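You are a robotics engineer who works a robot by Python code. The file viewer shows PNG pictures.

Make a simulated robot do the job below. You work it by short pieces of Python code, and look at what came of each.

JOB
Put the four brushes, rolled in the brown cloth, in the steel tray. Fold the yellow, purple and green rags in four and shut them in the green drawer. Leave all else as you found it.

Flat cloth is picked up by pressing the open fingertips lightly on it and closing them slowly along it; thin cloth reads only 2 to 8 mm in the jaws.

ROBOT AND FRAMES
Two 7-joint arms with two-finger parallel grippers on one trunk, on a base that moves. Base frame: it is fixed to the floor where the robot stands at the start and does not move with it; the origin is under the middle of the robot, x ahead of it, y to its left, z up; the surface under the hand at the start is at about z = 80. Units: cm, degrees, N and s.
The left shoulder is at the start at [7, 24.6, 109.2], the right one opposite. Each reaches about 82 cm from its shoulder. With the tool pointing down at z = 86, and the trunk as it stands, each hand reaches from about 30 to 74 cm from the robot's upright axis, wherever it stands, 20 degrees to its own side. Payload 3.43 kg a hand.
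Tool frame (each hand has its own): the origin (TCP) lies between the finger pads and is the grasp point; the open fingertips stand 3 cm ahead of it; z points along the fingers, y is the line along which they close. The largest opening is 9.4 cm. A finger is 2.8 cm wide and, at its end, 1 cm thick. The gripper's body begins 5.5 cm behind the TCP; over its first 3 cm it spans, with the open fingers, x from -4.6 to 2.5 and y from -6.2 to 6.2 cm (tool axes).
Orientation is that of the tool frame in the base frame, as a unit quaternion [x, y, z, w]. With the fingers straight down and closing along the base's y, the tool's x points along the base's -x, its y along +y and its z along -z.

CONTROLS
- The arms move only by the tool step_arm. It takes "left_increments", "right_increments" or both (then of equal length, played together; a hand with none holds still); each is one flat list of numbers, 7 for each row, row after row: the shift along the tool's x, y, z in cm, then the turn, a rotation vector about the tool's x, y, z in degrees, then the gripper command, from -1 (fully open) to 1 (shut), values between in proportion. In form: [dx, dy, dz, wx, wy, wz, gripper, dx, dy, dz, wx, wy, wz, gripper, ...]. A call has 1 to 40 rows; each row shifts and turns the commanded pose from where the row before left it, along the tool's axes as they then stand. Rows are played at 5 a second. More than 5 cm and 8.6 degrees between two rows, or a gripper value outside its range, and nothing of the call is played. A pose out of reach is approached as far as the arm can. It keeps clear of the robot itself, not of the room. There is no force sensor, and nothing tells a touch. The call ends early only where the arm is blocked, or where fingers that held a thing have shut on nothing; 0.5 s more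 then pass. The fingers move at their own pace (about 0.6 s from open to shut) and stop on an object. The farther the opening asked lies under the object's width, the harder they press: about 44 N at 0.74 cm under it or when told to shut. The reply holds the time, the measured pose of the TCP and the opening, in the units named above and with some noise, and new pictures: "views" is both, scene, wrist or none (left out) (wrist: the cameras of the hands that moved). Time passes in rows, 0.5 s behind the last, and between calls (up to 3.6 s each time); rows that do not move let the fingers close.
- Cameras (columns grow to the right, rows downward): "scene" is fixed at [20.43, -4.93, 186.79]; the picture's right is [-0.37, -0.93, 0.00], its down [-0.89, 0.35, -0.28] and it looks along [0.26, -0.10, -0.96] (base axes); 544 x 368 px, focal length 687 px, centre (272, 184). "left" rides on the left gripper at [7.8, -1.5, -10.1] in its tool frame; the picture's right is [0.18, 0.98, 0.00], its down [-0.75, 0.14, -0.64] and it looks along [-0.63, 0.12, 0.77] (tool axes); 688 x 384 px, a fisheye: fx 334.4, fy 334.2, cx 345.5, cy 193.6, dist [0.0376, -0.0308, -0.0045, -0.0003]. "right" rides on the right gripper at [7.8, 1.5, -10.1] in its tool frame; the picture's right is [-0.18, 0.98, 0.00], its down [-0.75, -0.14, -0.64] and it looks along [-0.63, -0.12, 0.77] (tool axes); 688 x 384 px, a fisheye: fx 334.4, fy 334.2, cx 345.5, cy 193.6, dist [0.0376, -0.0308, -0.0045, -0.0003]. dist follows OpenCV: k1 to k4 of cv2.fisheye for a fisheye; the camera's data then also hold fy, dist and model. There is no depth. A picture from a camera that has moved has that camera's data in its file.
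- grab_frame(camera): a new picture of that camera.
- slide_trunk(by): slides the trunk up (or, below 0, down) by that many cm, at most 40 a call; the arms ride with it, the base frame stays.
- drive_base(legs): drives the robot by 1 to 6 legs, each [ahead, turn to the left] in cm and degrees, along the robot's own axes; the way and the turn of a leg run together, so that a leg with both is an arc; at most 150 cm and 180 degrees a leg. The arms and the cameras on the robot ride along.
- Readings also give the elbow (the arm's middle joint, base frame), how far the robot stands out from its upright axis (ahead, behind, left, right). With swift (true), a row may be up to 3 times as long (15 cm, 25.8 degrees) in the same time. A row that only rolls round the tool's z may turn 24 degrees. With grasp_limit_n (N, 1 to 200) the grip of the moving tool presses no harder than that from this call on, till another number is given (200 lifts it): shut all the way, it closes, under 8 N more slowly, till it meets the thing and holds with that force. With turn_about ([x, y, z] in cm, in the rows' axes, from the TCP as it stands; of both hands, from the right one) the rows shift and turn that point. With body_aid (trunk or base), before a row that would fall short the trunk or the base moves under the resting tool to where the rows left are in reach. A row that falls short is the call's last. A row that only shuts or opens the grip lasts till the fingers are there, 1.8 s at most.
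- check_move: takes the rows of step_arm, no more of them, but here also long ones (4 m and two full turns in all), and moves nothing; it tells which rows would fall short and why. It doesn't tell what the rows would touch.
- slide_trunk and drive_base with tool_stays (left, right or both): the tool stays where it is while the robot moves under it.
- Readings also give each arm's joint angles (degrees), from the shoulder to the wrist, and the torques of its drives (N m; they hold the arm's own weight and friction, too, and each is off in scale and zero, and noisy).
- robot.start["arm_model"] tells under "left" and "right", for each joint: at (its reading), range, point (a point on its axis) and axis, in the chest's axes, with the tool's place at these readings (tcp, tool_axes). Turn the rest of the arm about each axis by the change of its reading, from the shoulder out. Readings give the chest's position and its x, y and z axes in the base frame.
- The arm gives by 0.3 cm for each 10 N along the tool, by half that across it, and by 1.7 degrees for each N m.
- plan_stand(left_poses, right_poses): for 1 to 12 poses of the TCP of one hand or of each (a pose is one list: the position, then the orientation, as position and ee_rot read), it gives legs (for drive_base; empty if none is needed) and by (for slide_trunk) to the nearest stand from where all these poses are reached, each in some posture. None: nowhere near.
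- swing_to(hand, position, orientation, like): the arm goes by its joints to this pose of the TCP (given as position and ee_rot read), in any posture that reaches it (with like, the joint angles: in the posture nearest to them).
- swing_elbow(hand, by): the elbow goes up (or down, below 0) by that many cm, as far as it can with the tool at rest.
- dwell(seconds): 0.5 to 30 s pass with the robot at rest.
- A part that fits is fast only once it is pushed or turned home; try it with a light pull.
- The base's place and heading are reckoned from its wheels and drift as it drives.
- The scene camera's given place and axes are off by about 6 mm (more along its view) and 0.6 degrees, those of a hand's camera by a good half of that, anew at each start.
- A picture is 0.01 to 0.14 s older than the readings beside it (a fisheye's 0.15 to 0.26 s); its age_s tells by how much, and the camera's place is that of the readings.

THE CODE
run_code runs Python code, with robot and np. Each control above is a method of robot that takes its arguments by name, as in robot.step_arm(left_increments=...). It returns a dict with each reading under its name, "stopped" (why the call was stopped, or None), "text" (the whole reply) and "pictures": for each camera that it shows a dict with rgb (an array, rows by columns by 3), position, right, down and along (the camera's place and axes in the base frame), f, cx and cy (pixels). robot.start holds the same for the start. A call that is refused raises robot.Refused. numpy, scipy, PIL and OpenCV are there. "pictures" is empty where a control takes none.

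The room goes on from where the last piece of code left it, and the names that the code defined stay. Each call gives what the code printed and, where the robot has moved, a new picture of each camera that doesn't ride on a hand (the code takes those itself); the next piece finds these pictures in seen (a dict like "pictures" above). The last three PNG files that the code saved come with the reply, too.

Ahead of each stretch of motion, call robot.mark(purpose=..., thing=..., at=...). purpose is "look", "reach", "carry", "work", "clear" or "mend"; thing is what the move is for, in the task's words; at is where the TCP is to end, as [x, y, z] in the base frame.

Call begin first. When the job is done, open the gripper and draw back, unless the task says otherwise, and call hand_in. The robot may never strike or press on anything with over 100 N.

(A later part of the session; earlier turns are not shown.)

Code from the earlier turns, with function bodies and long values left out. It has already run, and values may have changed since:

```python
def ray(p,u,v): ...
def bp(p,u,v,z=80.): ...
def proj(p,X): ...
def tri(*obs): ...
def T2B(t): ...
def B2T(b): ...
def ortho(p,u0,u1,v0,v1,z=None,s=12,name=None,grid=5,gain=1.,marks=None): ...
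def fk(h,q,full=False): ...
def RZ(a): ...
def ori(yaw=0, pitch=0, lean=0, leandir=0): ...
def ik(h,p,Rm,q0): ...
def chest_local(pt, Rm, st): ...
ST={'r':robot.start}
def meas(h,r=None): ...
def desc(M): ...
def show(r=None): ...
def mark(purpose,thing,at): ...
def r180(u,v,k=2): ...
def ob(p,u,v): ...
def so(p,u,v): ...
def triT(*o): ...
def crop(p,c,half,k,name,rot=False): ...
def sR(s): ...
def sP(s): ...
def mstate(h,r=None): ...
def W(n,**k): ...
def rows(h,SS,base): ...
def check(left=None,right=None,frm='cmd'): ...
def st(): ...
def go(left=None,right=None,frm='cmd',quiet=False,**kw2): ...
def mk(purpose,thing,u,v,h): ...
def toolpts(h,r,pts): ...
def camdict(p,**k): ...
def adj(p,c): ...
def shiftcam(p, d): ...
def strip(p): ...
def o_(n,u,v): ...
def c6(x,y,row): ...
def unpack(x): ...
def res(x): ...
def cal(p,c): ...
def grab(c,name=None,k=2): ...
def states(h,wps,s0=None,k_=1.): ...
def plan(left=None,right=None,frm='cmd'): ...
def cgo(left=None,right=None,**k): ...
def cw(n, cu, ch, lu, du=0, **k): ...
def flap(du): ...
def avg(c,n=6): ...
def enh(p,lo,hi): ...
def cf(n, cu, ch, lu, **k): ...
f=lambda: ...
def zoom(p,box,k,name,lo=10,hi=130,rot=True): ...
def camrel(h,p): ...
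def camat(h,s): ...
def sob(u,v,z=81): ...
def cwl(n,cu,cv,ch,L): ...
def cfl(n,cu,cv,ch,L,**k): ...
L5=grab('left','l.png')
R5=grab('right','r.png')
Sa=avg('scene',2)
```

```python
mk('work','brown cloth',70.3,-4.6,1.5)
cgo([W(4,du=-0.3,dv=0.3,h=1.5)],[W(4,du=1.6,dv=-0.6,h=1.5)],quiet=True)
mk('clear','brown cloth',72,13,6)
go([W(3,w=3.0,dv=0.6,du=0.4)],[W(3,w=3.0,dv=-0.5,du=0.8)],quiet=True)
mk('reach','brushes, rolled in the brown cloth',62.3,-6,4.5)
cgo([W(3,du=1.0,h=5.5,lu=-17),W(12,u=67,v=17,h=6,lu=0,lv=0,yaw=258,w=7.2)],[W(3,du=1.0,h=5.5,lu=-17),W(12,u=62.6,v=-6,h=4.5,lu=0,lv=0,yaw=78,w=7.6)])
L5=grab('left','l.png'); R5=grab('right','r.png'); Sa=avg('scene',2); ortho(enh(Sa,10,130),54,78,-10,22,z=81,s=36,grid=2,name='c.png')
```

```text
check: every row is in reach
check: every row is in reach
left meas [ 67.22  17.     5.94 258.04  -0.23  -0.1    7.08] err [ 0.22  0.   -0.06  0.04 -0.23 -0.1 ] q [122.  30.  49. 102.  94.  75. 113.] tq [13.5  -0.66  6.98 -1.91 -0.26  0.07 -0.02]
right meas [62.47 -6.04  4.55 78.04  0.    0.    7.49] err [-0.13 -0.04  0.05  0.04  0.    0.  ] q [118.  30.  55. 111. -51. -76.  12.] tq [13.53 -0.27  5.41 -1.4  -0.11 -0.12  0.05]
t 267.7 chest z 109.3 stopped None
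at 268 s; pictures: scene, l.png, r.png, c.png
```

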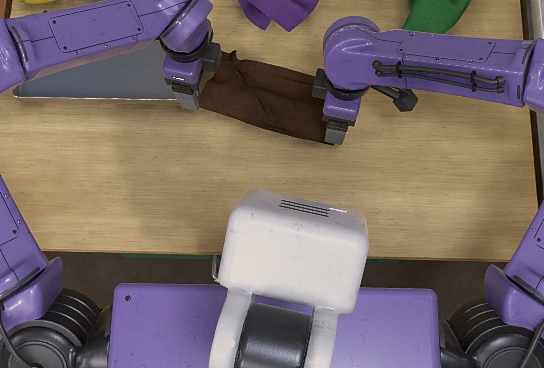

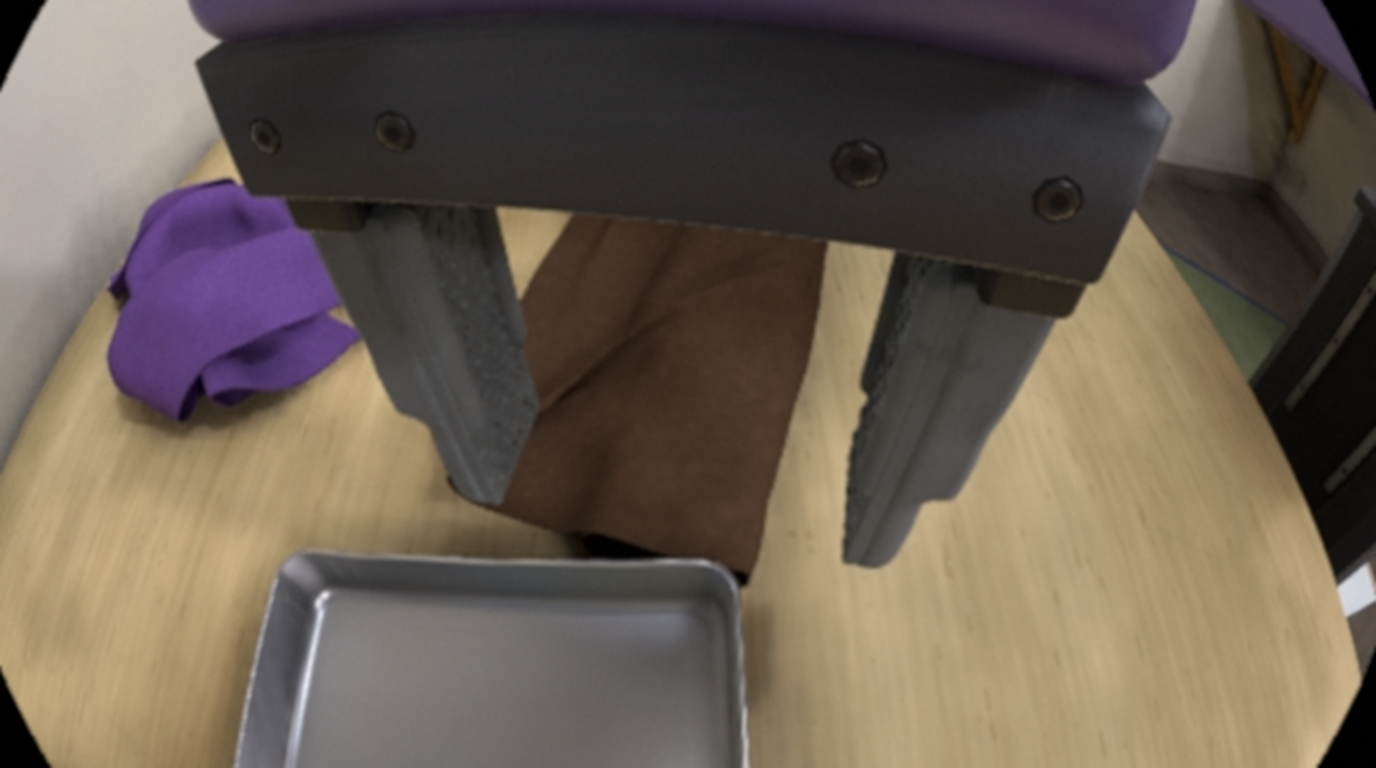

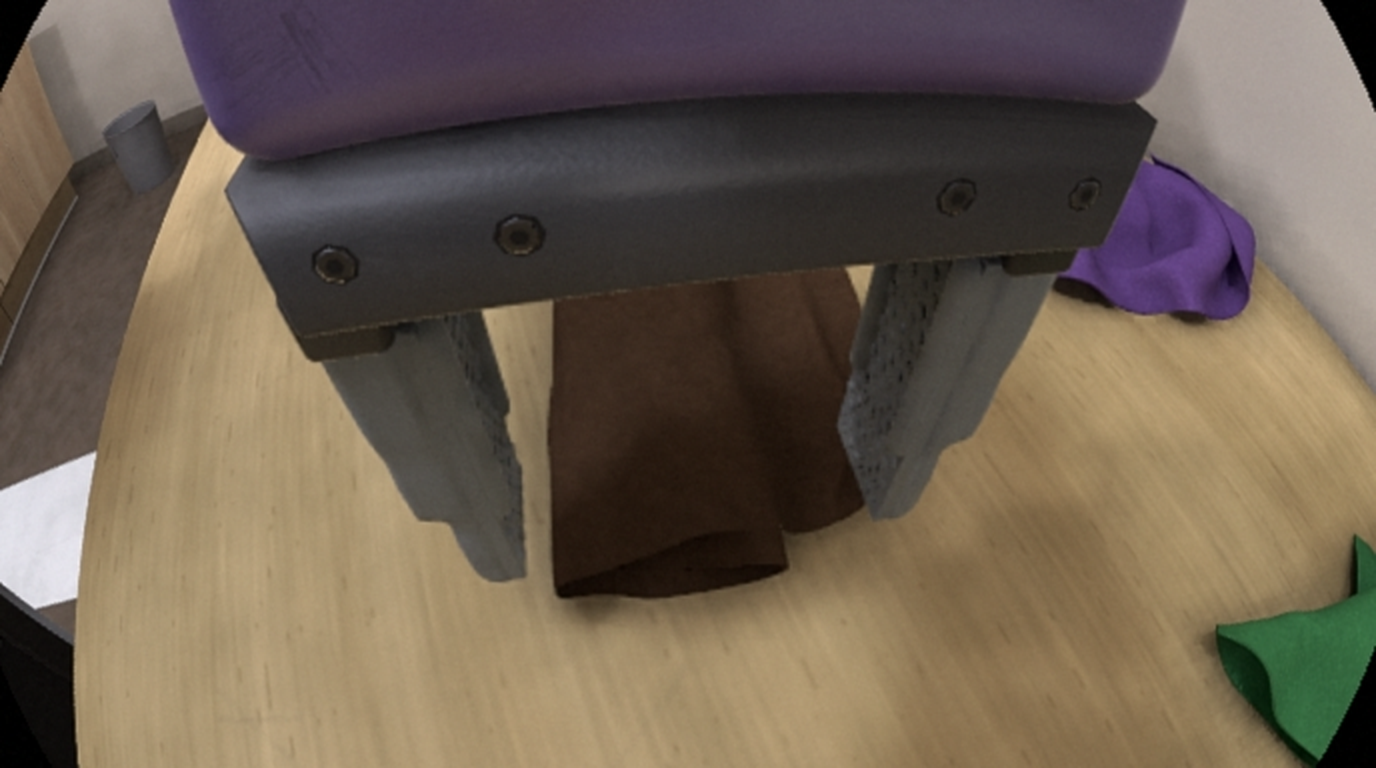

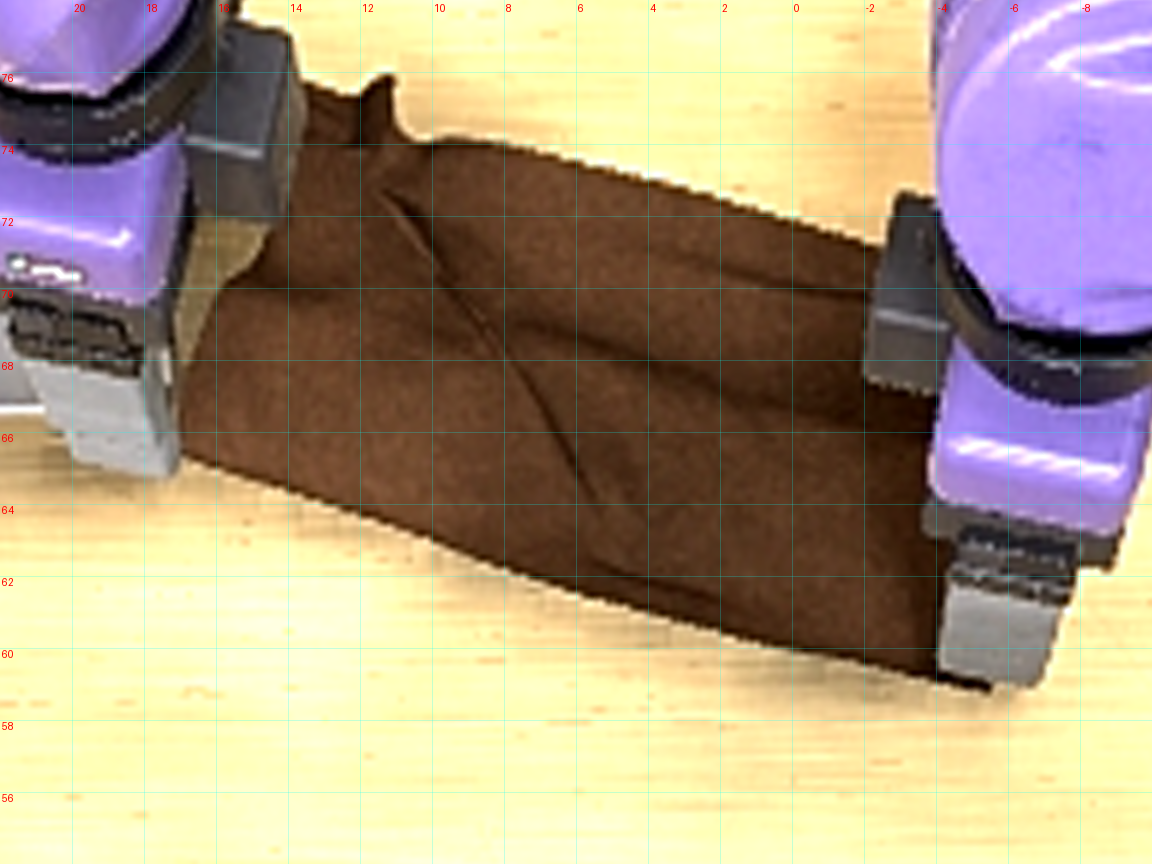

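```python
mk('reach','brushes, rolled in the brown cloth',62.2,-5.45,0.3)
cgo(None,[W(2,u=62.25,v=-5.45,h=2.5),W(4,h=0.28)],quiet=True)
go(None,[W(10,w=0),W(2)],grasp_limit_n=15)
L5=grab('left','l.png'); R5=grab('right','r.png'); Sa=grab('scene'); ortho(enh(Sa,10,130),54,78,-10,22,z=81,s=36,grid=2,name='c.png')
```

```text
check: every row is in reach
left meas [ 67.21  16.99   5.95 258.04  -0.23  -0.1    7.08] err [ 0.21 -0.01 -0.05  0.04 -0.23 -0.1 ] q [122.  30.  49. 102.  94.  75. 113.] tq [13.2  -0.05  7.02 -2.11 -0.19 -0.02 -0.03]
right meas [62.07 -5.49  0.35 78.04 -0.09  0.07  0.6 ] err [-0.18 -0.04  0.07  0.04 -0.09  0.07] q [114.  28.  53. 110. -57. -71.  13.] tq [13.11 -0.56  5.16 -0.89  0.09 -0.23 -0.05]
t 276.4 chest z 109.27 stopped None
at 278 s; pictures: scene, l.png, r.png, c.png
```

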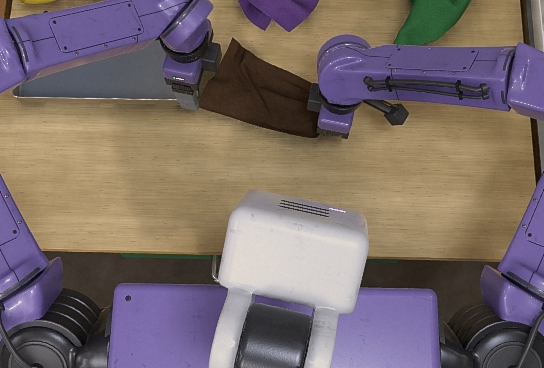

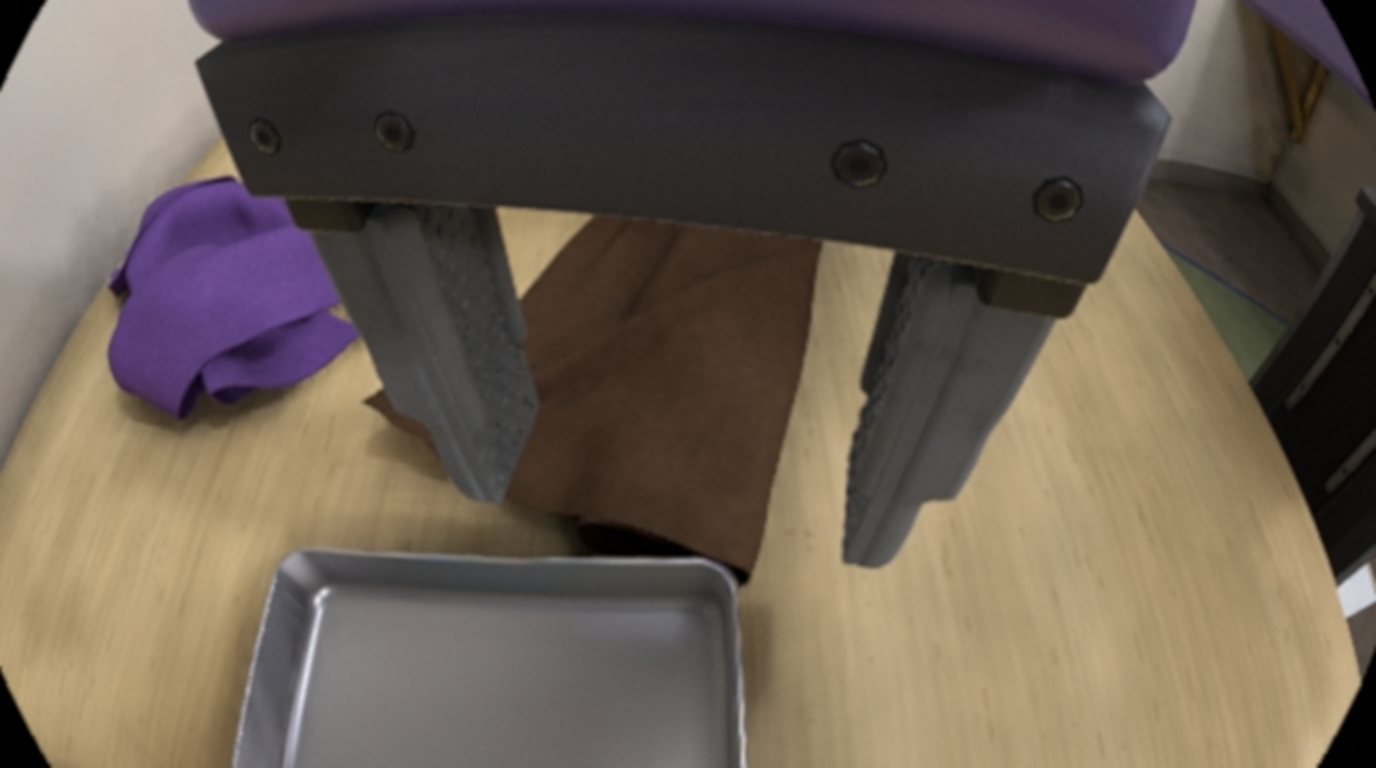

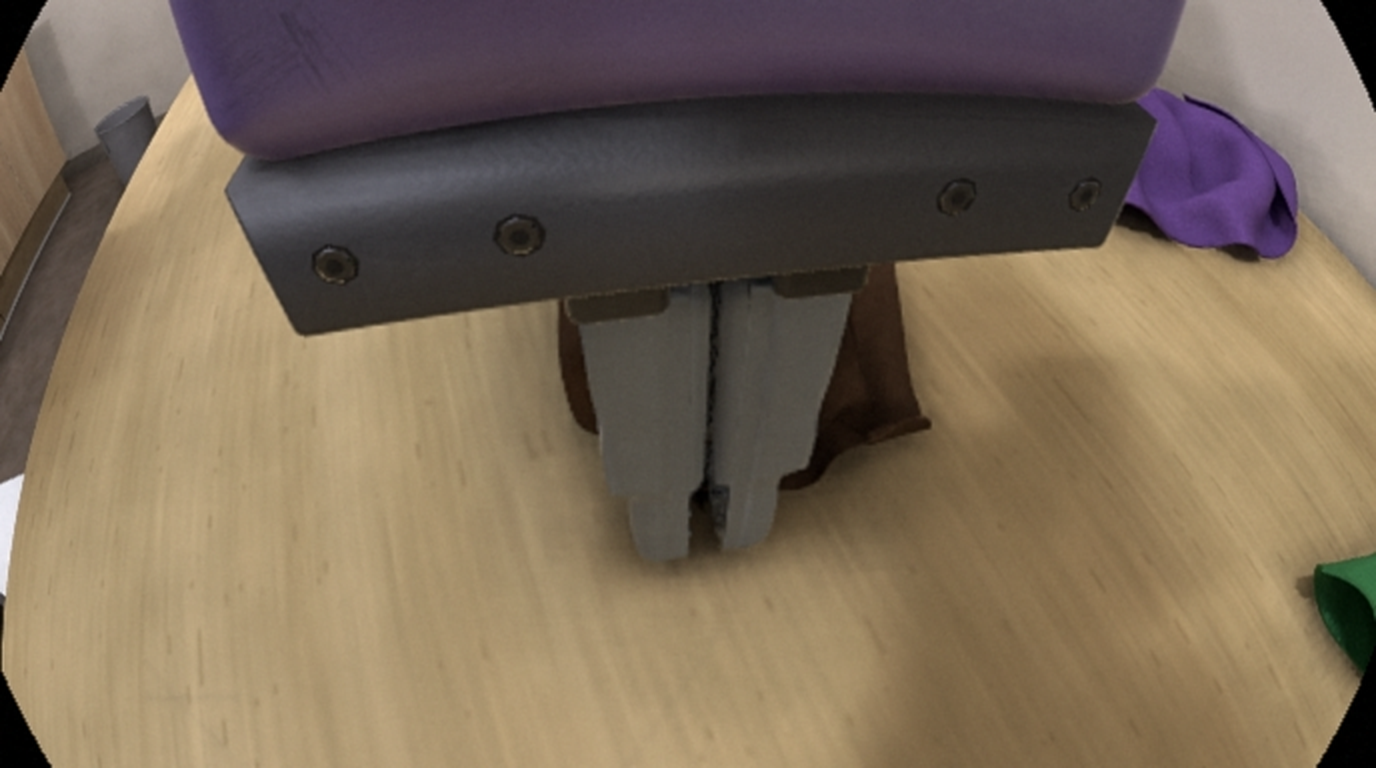

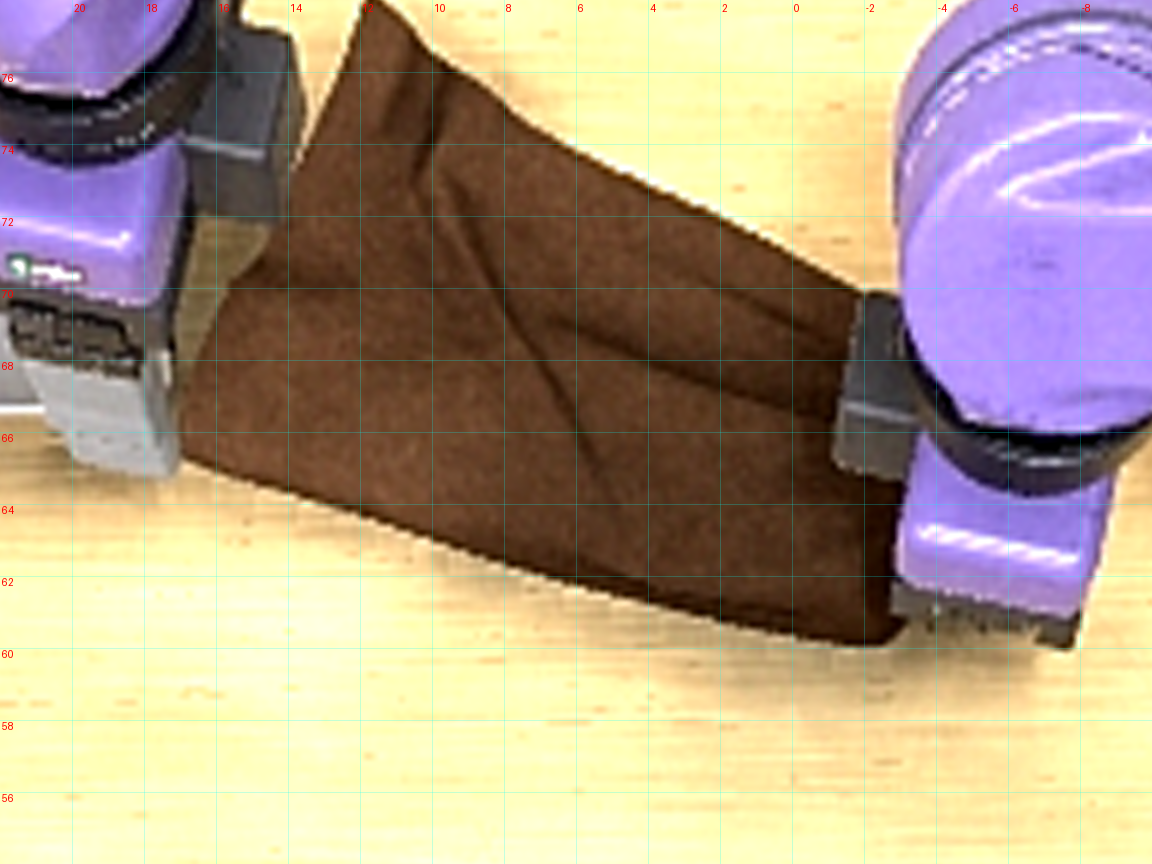

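```python
mk('carry','brushes, rolled in the brown cloth',61.4,-9.7,0.4)
cgo([W(7,u=66.5,v=12.2,h=4.2,yaw=255)],[W(7,u=61.4,v=-9.7,h=0.45)])
L5=grab('left','l.png'); R5=grab('right','r.png'); Sa=grab('scene'); ortho(enh(L5,10,130),56,78,-4,18,z=80.8,s=50,grid=1,name='c.png')
```

```text
check: every row is in reach
left meas [ 66.71  12.23   4.2  255.22  -0.26   0.23   7.08] err [ 0.21  0.03  0.    0.22 -0.26  0.23] q [118.  23.  52.  99.  94.  74. 116.] tq [12.94  0.58  7.22 -1.81 -0.23 -0.08  0.02]
right meas [61.29 -9.79  0.48 78.04 -0.09  0.07  0.6 ] err [-0.11 -0.09  0.03  0.04 -0.09  0.07] q [117.  35.  49. 115. -59. -70.  10.] tq [13.31 -0.9   5.09 -0.98  0.04 -0.33 -0.01]
t 280.7 chest z 109.27 stopped None
at 283 s; pictures: scene, l.png, r.png, c.png
```

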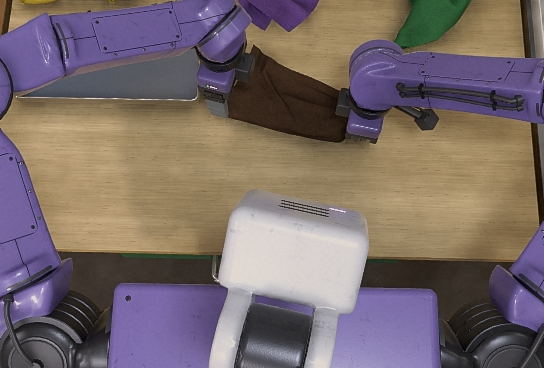

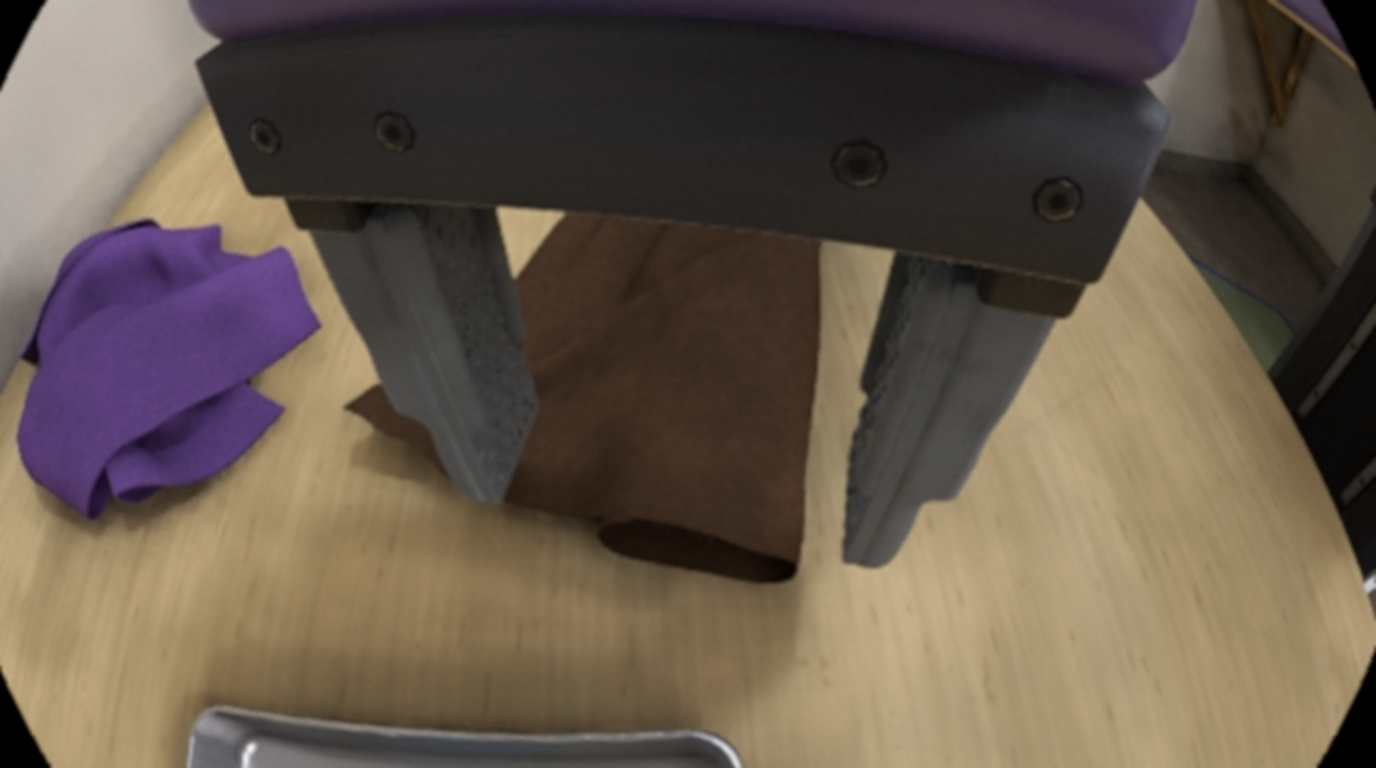

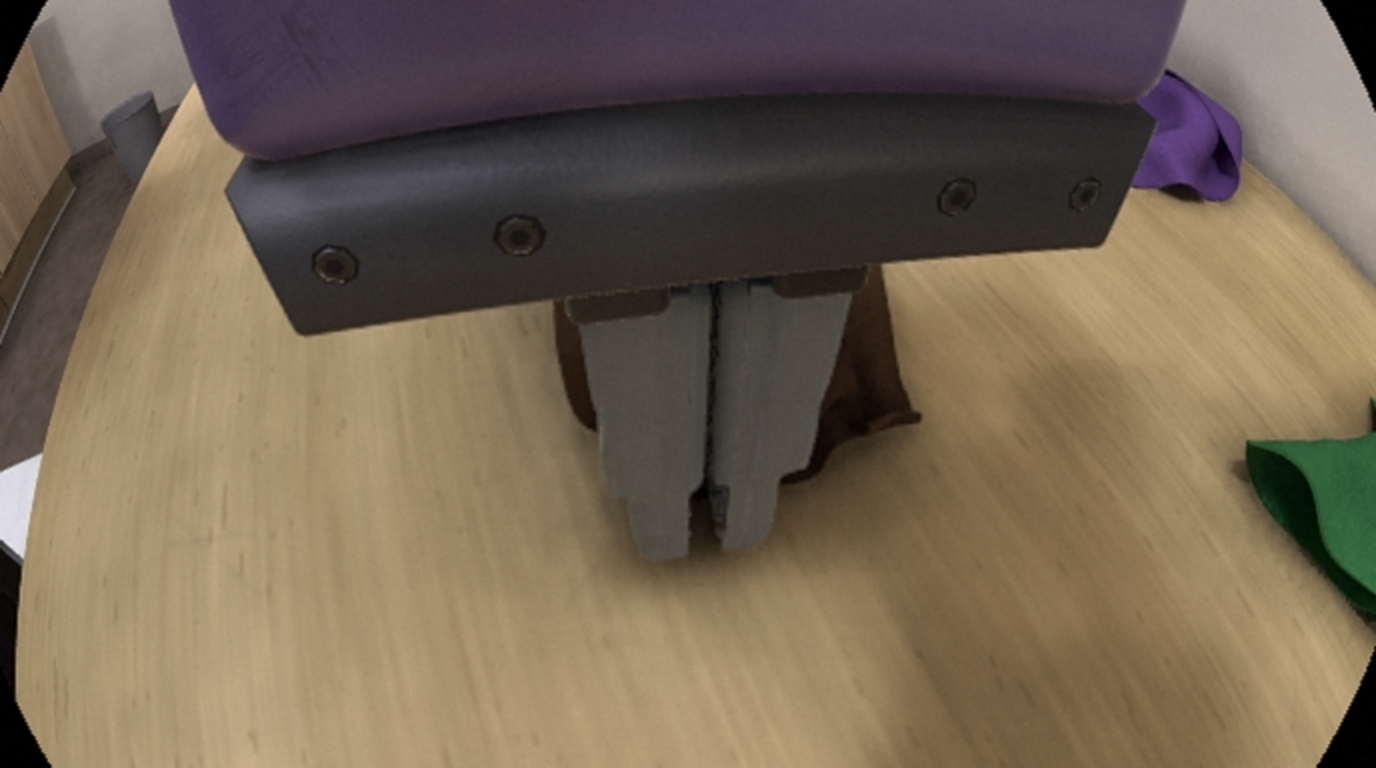

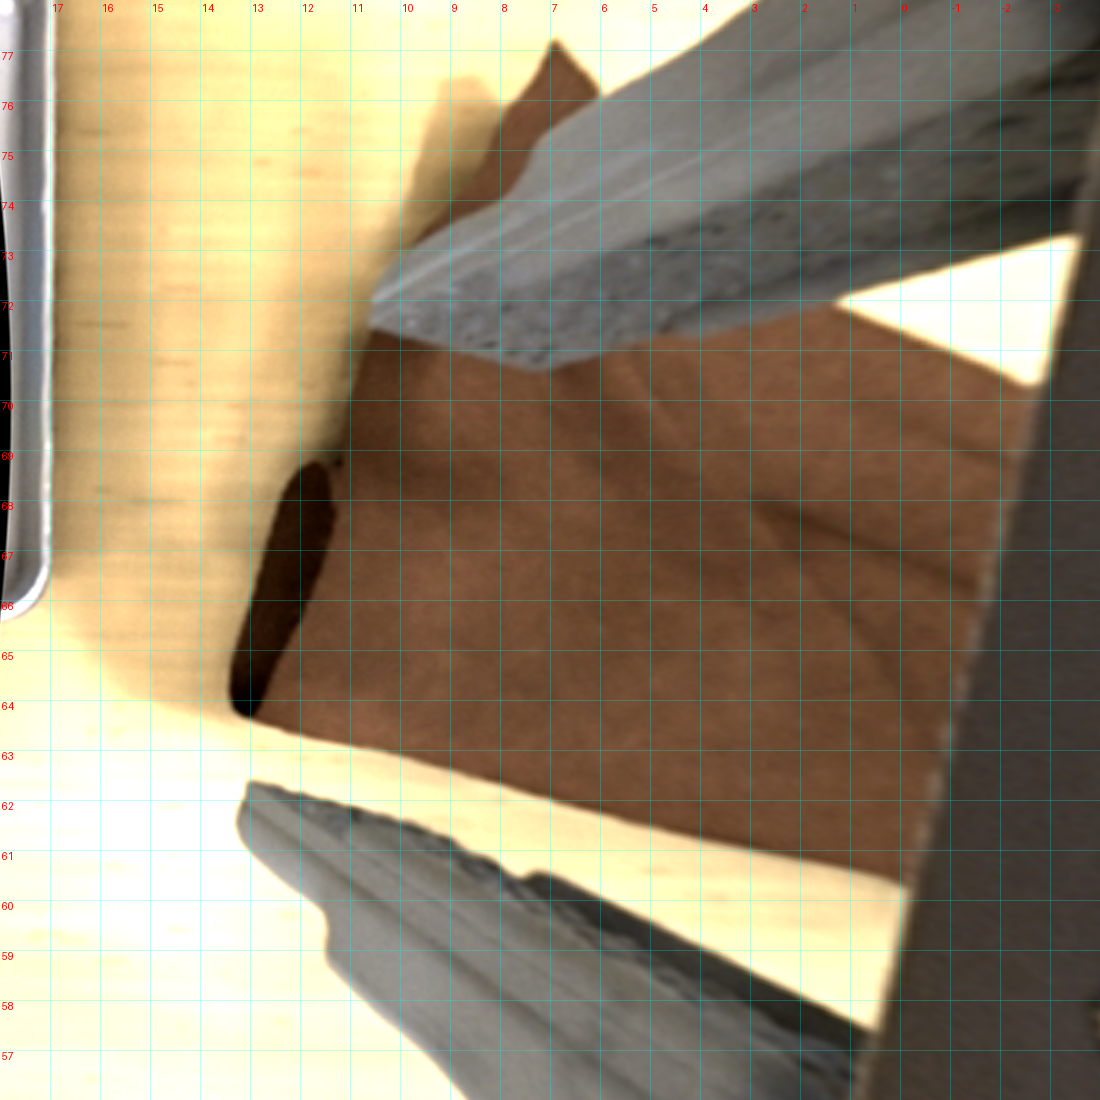

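```python
mk('reach','brushes, rolled in the brown cloth',65.9,12.0,0.3)
cgo([W(2,u=65.85,v=12.0,h=2.6,w=6.5),W(4,h=0.32)],quiet=True)
go([W(9,w=0),W(2)],grasp_limit_n=15)
L5=grab('left','l.png'); Sa=grab('scene'); ortho(enh(Sa,10,130),54,78,-14,18,z=81,s=36,grid=2,name='c.png')
```

```text
check: every row is in reach
left meas [ 66.03  12.     0.3  255.22  -0.25   0.06   0.58] err [ 0.18 -0.   -0.02  0.22 -0.25  0.06] q [114.  22.  50. 100.  92.  69. 120.] tq [13.21  0.82  7.02 -1.79 -0.11  0.    0.02]
right meas [61.29 -9.8   0.48 78.04 -0.09  0.07  0.6 ] err [-0.11 -0.1   0.03  0.04 -0.09  0.07] q [117.  35.  49. 115. -59. -70.  10.] tq [12.66 -1.39  5.42 -1.04 -0.01 -0.23  0.  ]
t 290.4 chest z 109.27 stopped None
at 291 s; pictures: scene, l.png, c.png
```

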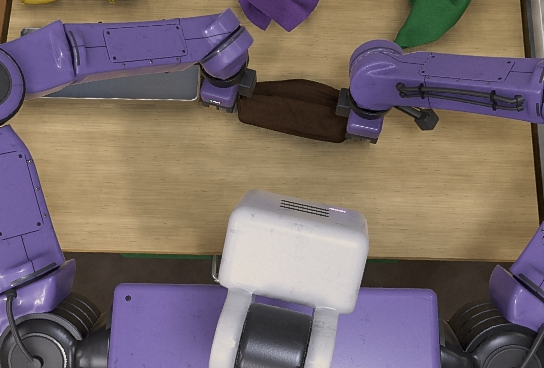

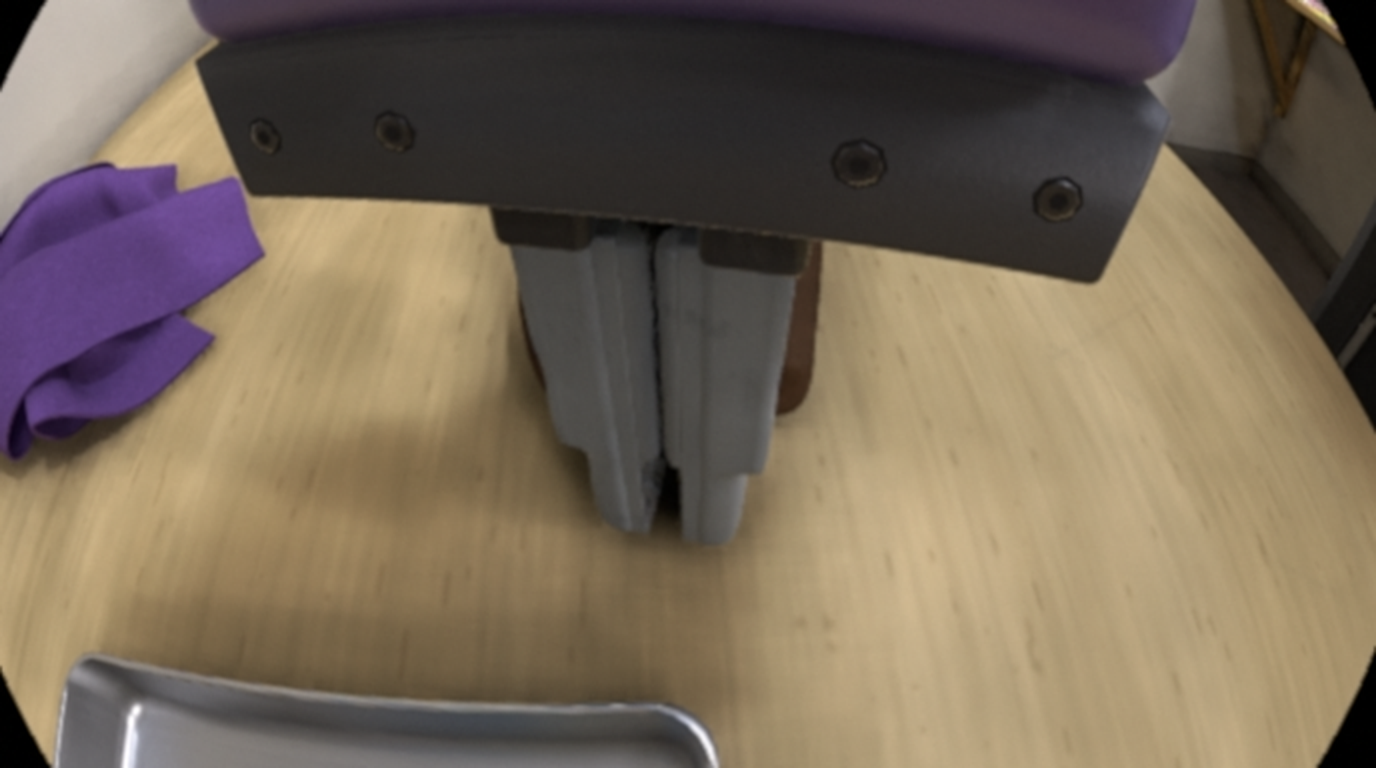

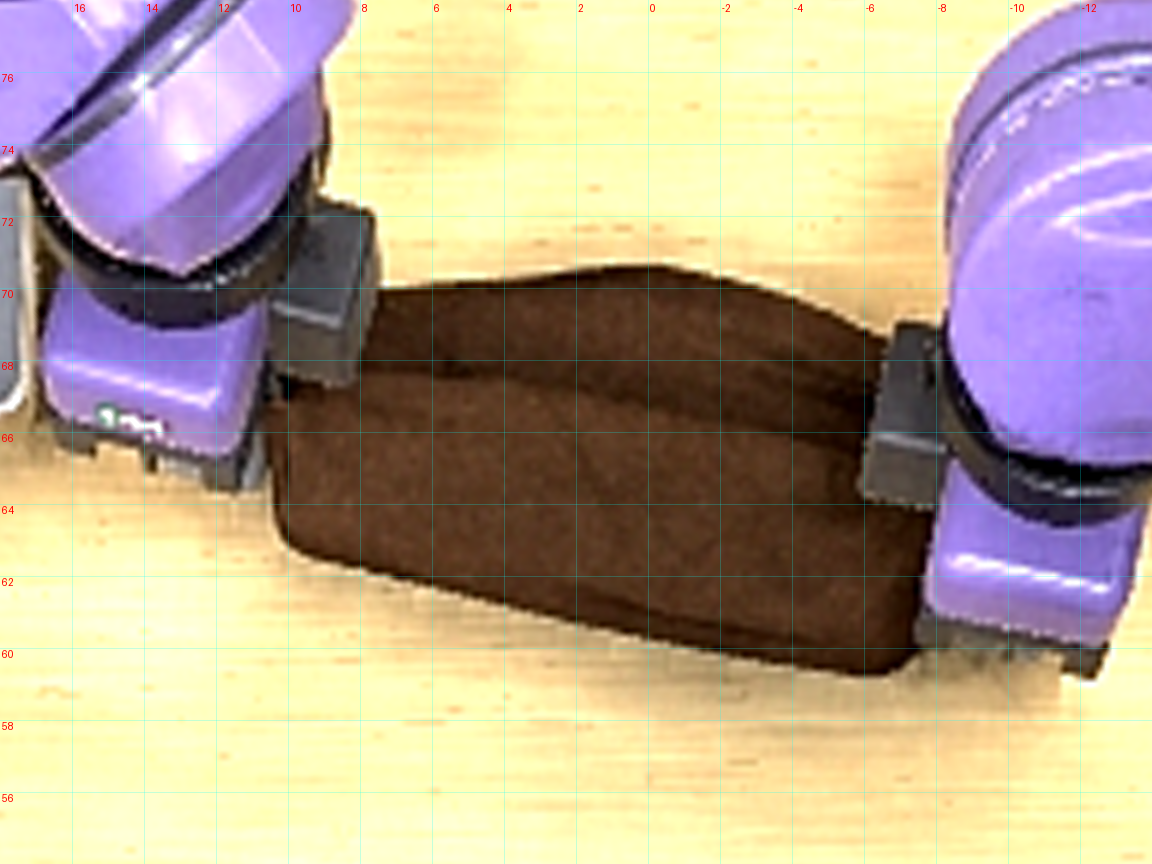

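```python
mk('carry','brushes, rolled in the brown cloth',61,43.5,5)
lw=[W(4,u=65.6,v=12.4,h=3.0),W(4,u=63.6,v=18,h=6.0,yaw=260),W(12,u=61,v=43.55,h=5.2,yaw=270)]
rw=[W(4,u=61.2,v=-9.1,h=3.0),W(4,u=60.3,v=-3.7,h=6.0,yaw=82,lv=3),W(12,u=61,v=21.55,h=5.2,yaw=90,lv=14)]
SS,_=plan(lw,rw); print(np.linalg.norm(SS['left'][:,:3]-SS['right'][:,:3],axis=1).round(1))
check(lw,rw)
```

```text
[22.1 22.1 22.  21.9 21.9 21.9 21.9 21.9 21.9 21.9 21.9 21.9 21.9 21.9
 22.  22.  22.  22.  22.  22. ]
check: every row is in reach
at 292 s; pictures: scene
```

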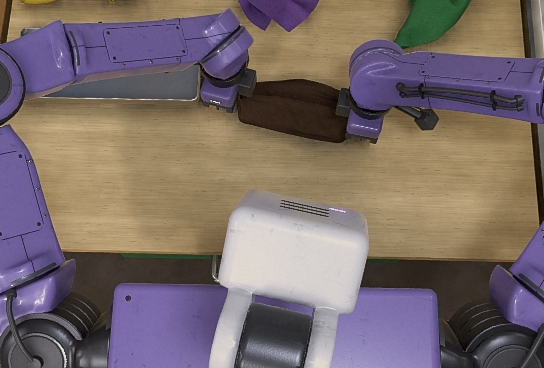

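```python
go(lw[:1],rw[:1])
L5=grab('left','l.png'); R5=grab('right','r.png'); Sa=grab('scene'); ortho(enh(Sa,10,130),54,78,-14,18,z=83,s=36,grid=2,name='c.png')
```

```text
left meas [ 65.81  12.44   2.97 255.22  -0.25   0.06   0.58] err [ 0.21  0.04 -0.03  0.22 -0.25  0.06] q [118.  24.  51. 102.  93.  72. 119.] tq [13.86  1.61  7.39 -1.59 -0.12  0.06 -0.06]
right meas [61.04 -9.14  3.04 78.04 -0.09  0.07  0.6 ] err [-0.16 -0.04  0.04  0.04 -0.09  0.07] q [120.  36.  51. 116. -55. -73.  11.] tq [12.83 -1.84  5.76 -1.42  0.07 -0.29 -0.06]
t 297.1 chest z 109.22 stopped None
at 299 s; pictures: scene, l.png, r.png, c.png
```

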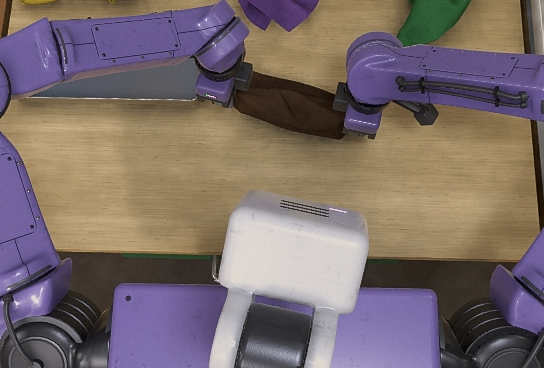

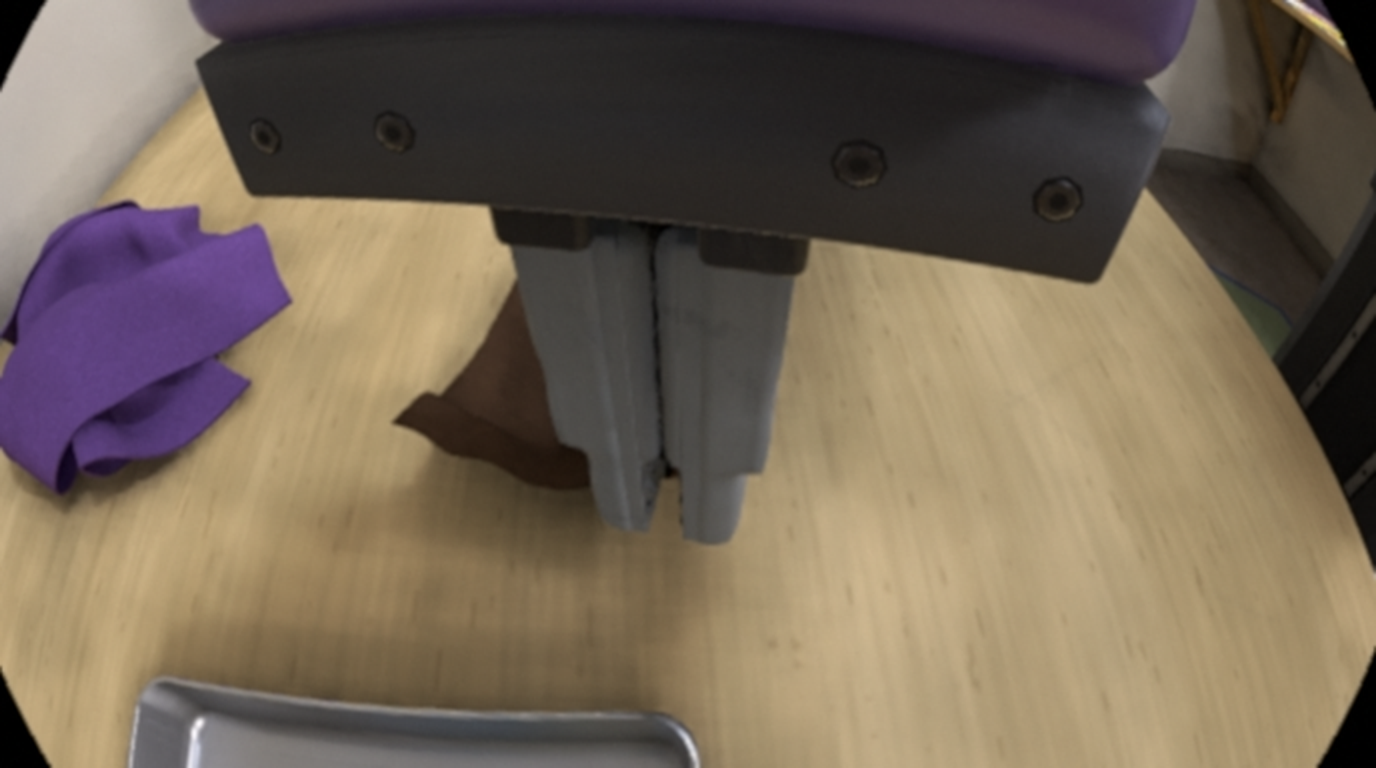

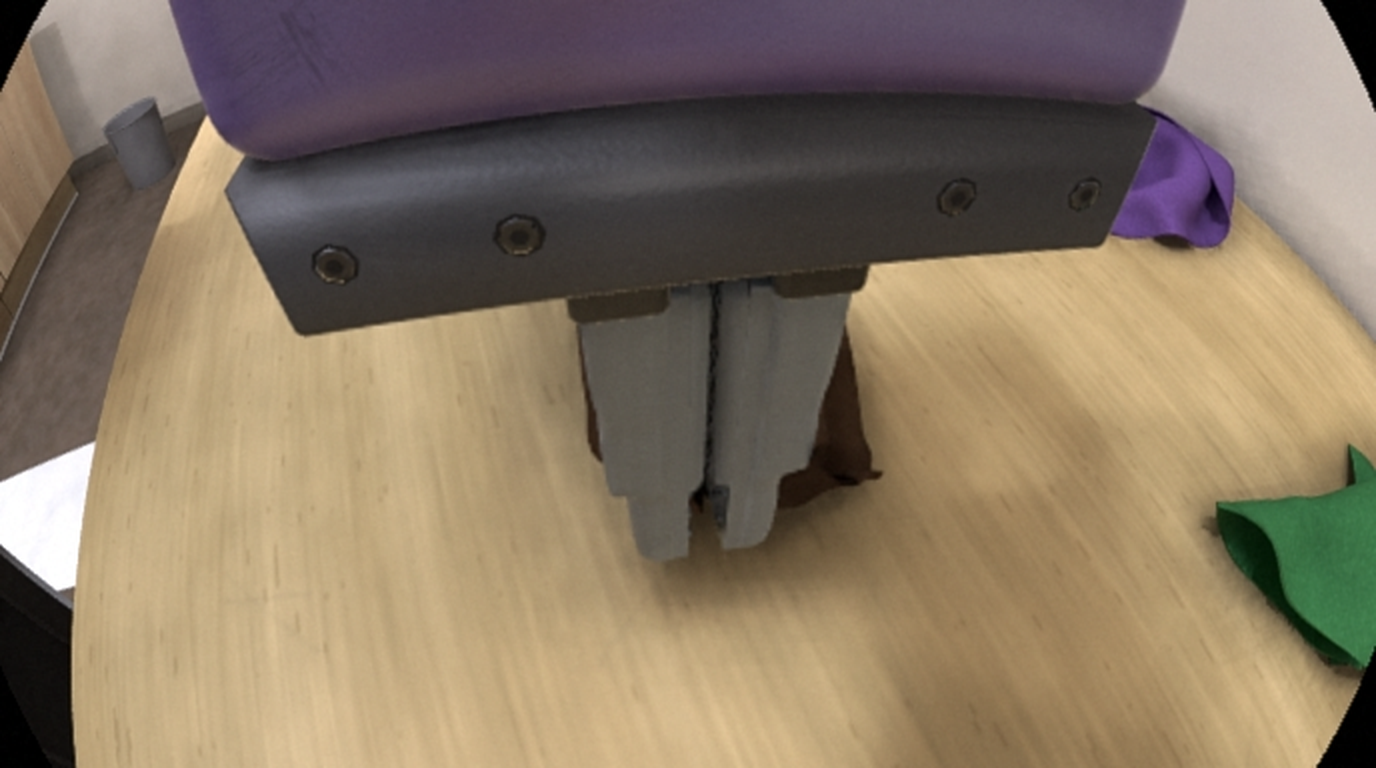

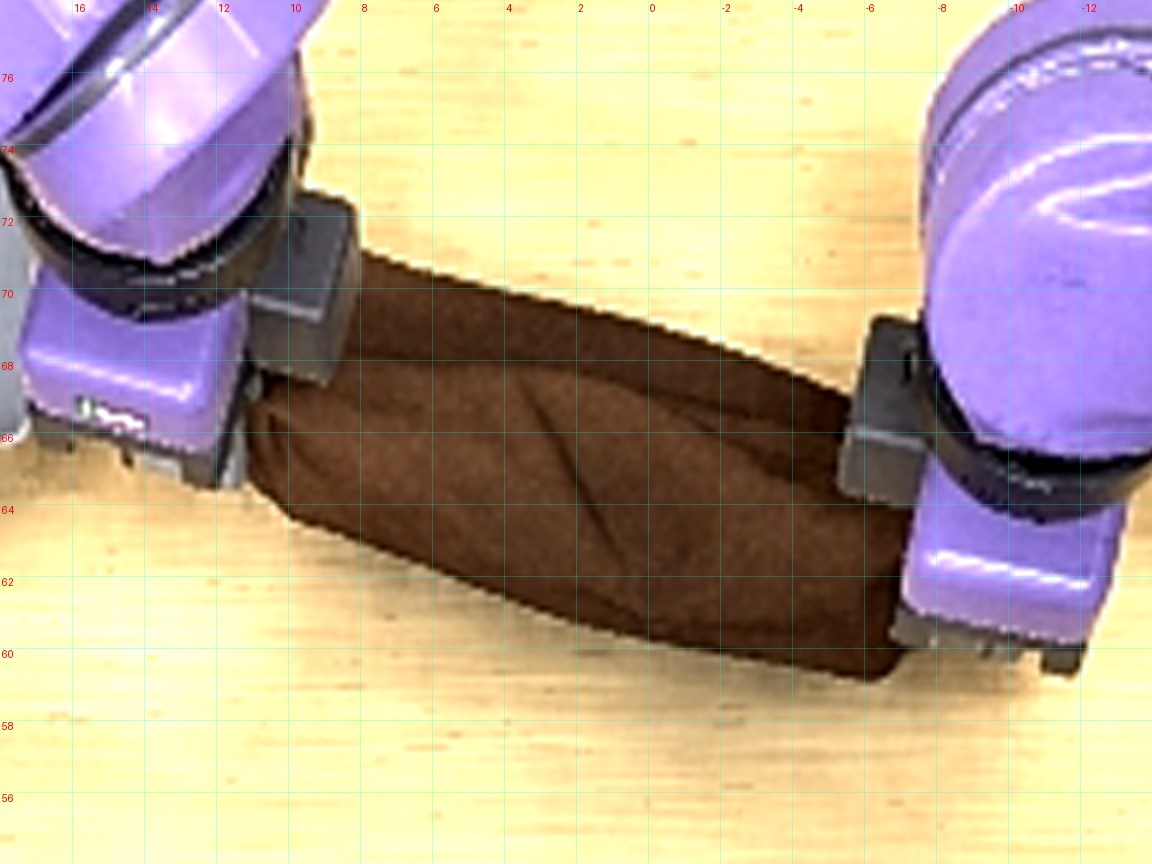

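```python
lw=[W(4,u=63.6,v=18,h=7.0,yaw=260),W(11,u=61,v=43.55,h=6.0,yaw=270)]
rw=[W(4,u=60.3,v=-3.7,h=7.0,yaw=82,lv=3),W(11,u=61,v=21.55,h=6.0,yaw=90,lv=14)]
cgo(lw,rw)
L5=grab('left','l.png'); R5=grab('right','r.png'); Sa=grab('scene'); ortho(enh(Sa,10,150),52,80,16,50,z=85,s=34,grid=2,name='c.png')
```

```text
check: every row is in reach
left meas [ 61.13  43.52   5.91 270.17  -0.13  -0.19   0.58] err [ 0.13 -0.03 -0.09  0.17 -0.13 -0.19] q [157.  73.  13. 113.  75.  88.  92.] tq [  8.68 -11.68   7.93  -1.11  -0.21   0.04  -0.03]
right meas [60.81 21.48  6.01 90.17  0.15 13.95  0.6 ] err [-0.19 -0.07  0.01  0.17  0.15 -0.05] q [107.  -6.  69.  80. -47. -68.   7.] tq [13.1   1.42  5.85 -2.54 -0.05  0.07 -0.04]
t 307.1 chest z 109.25 stopped None
at 309 s; pictures: scene, l.png, r.png, c.png
```

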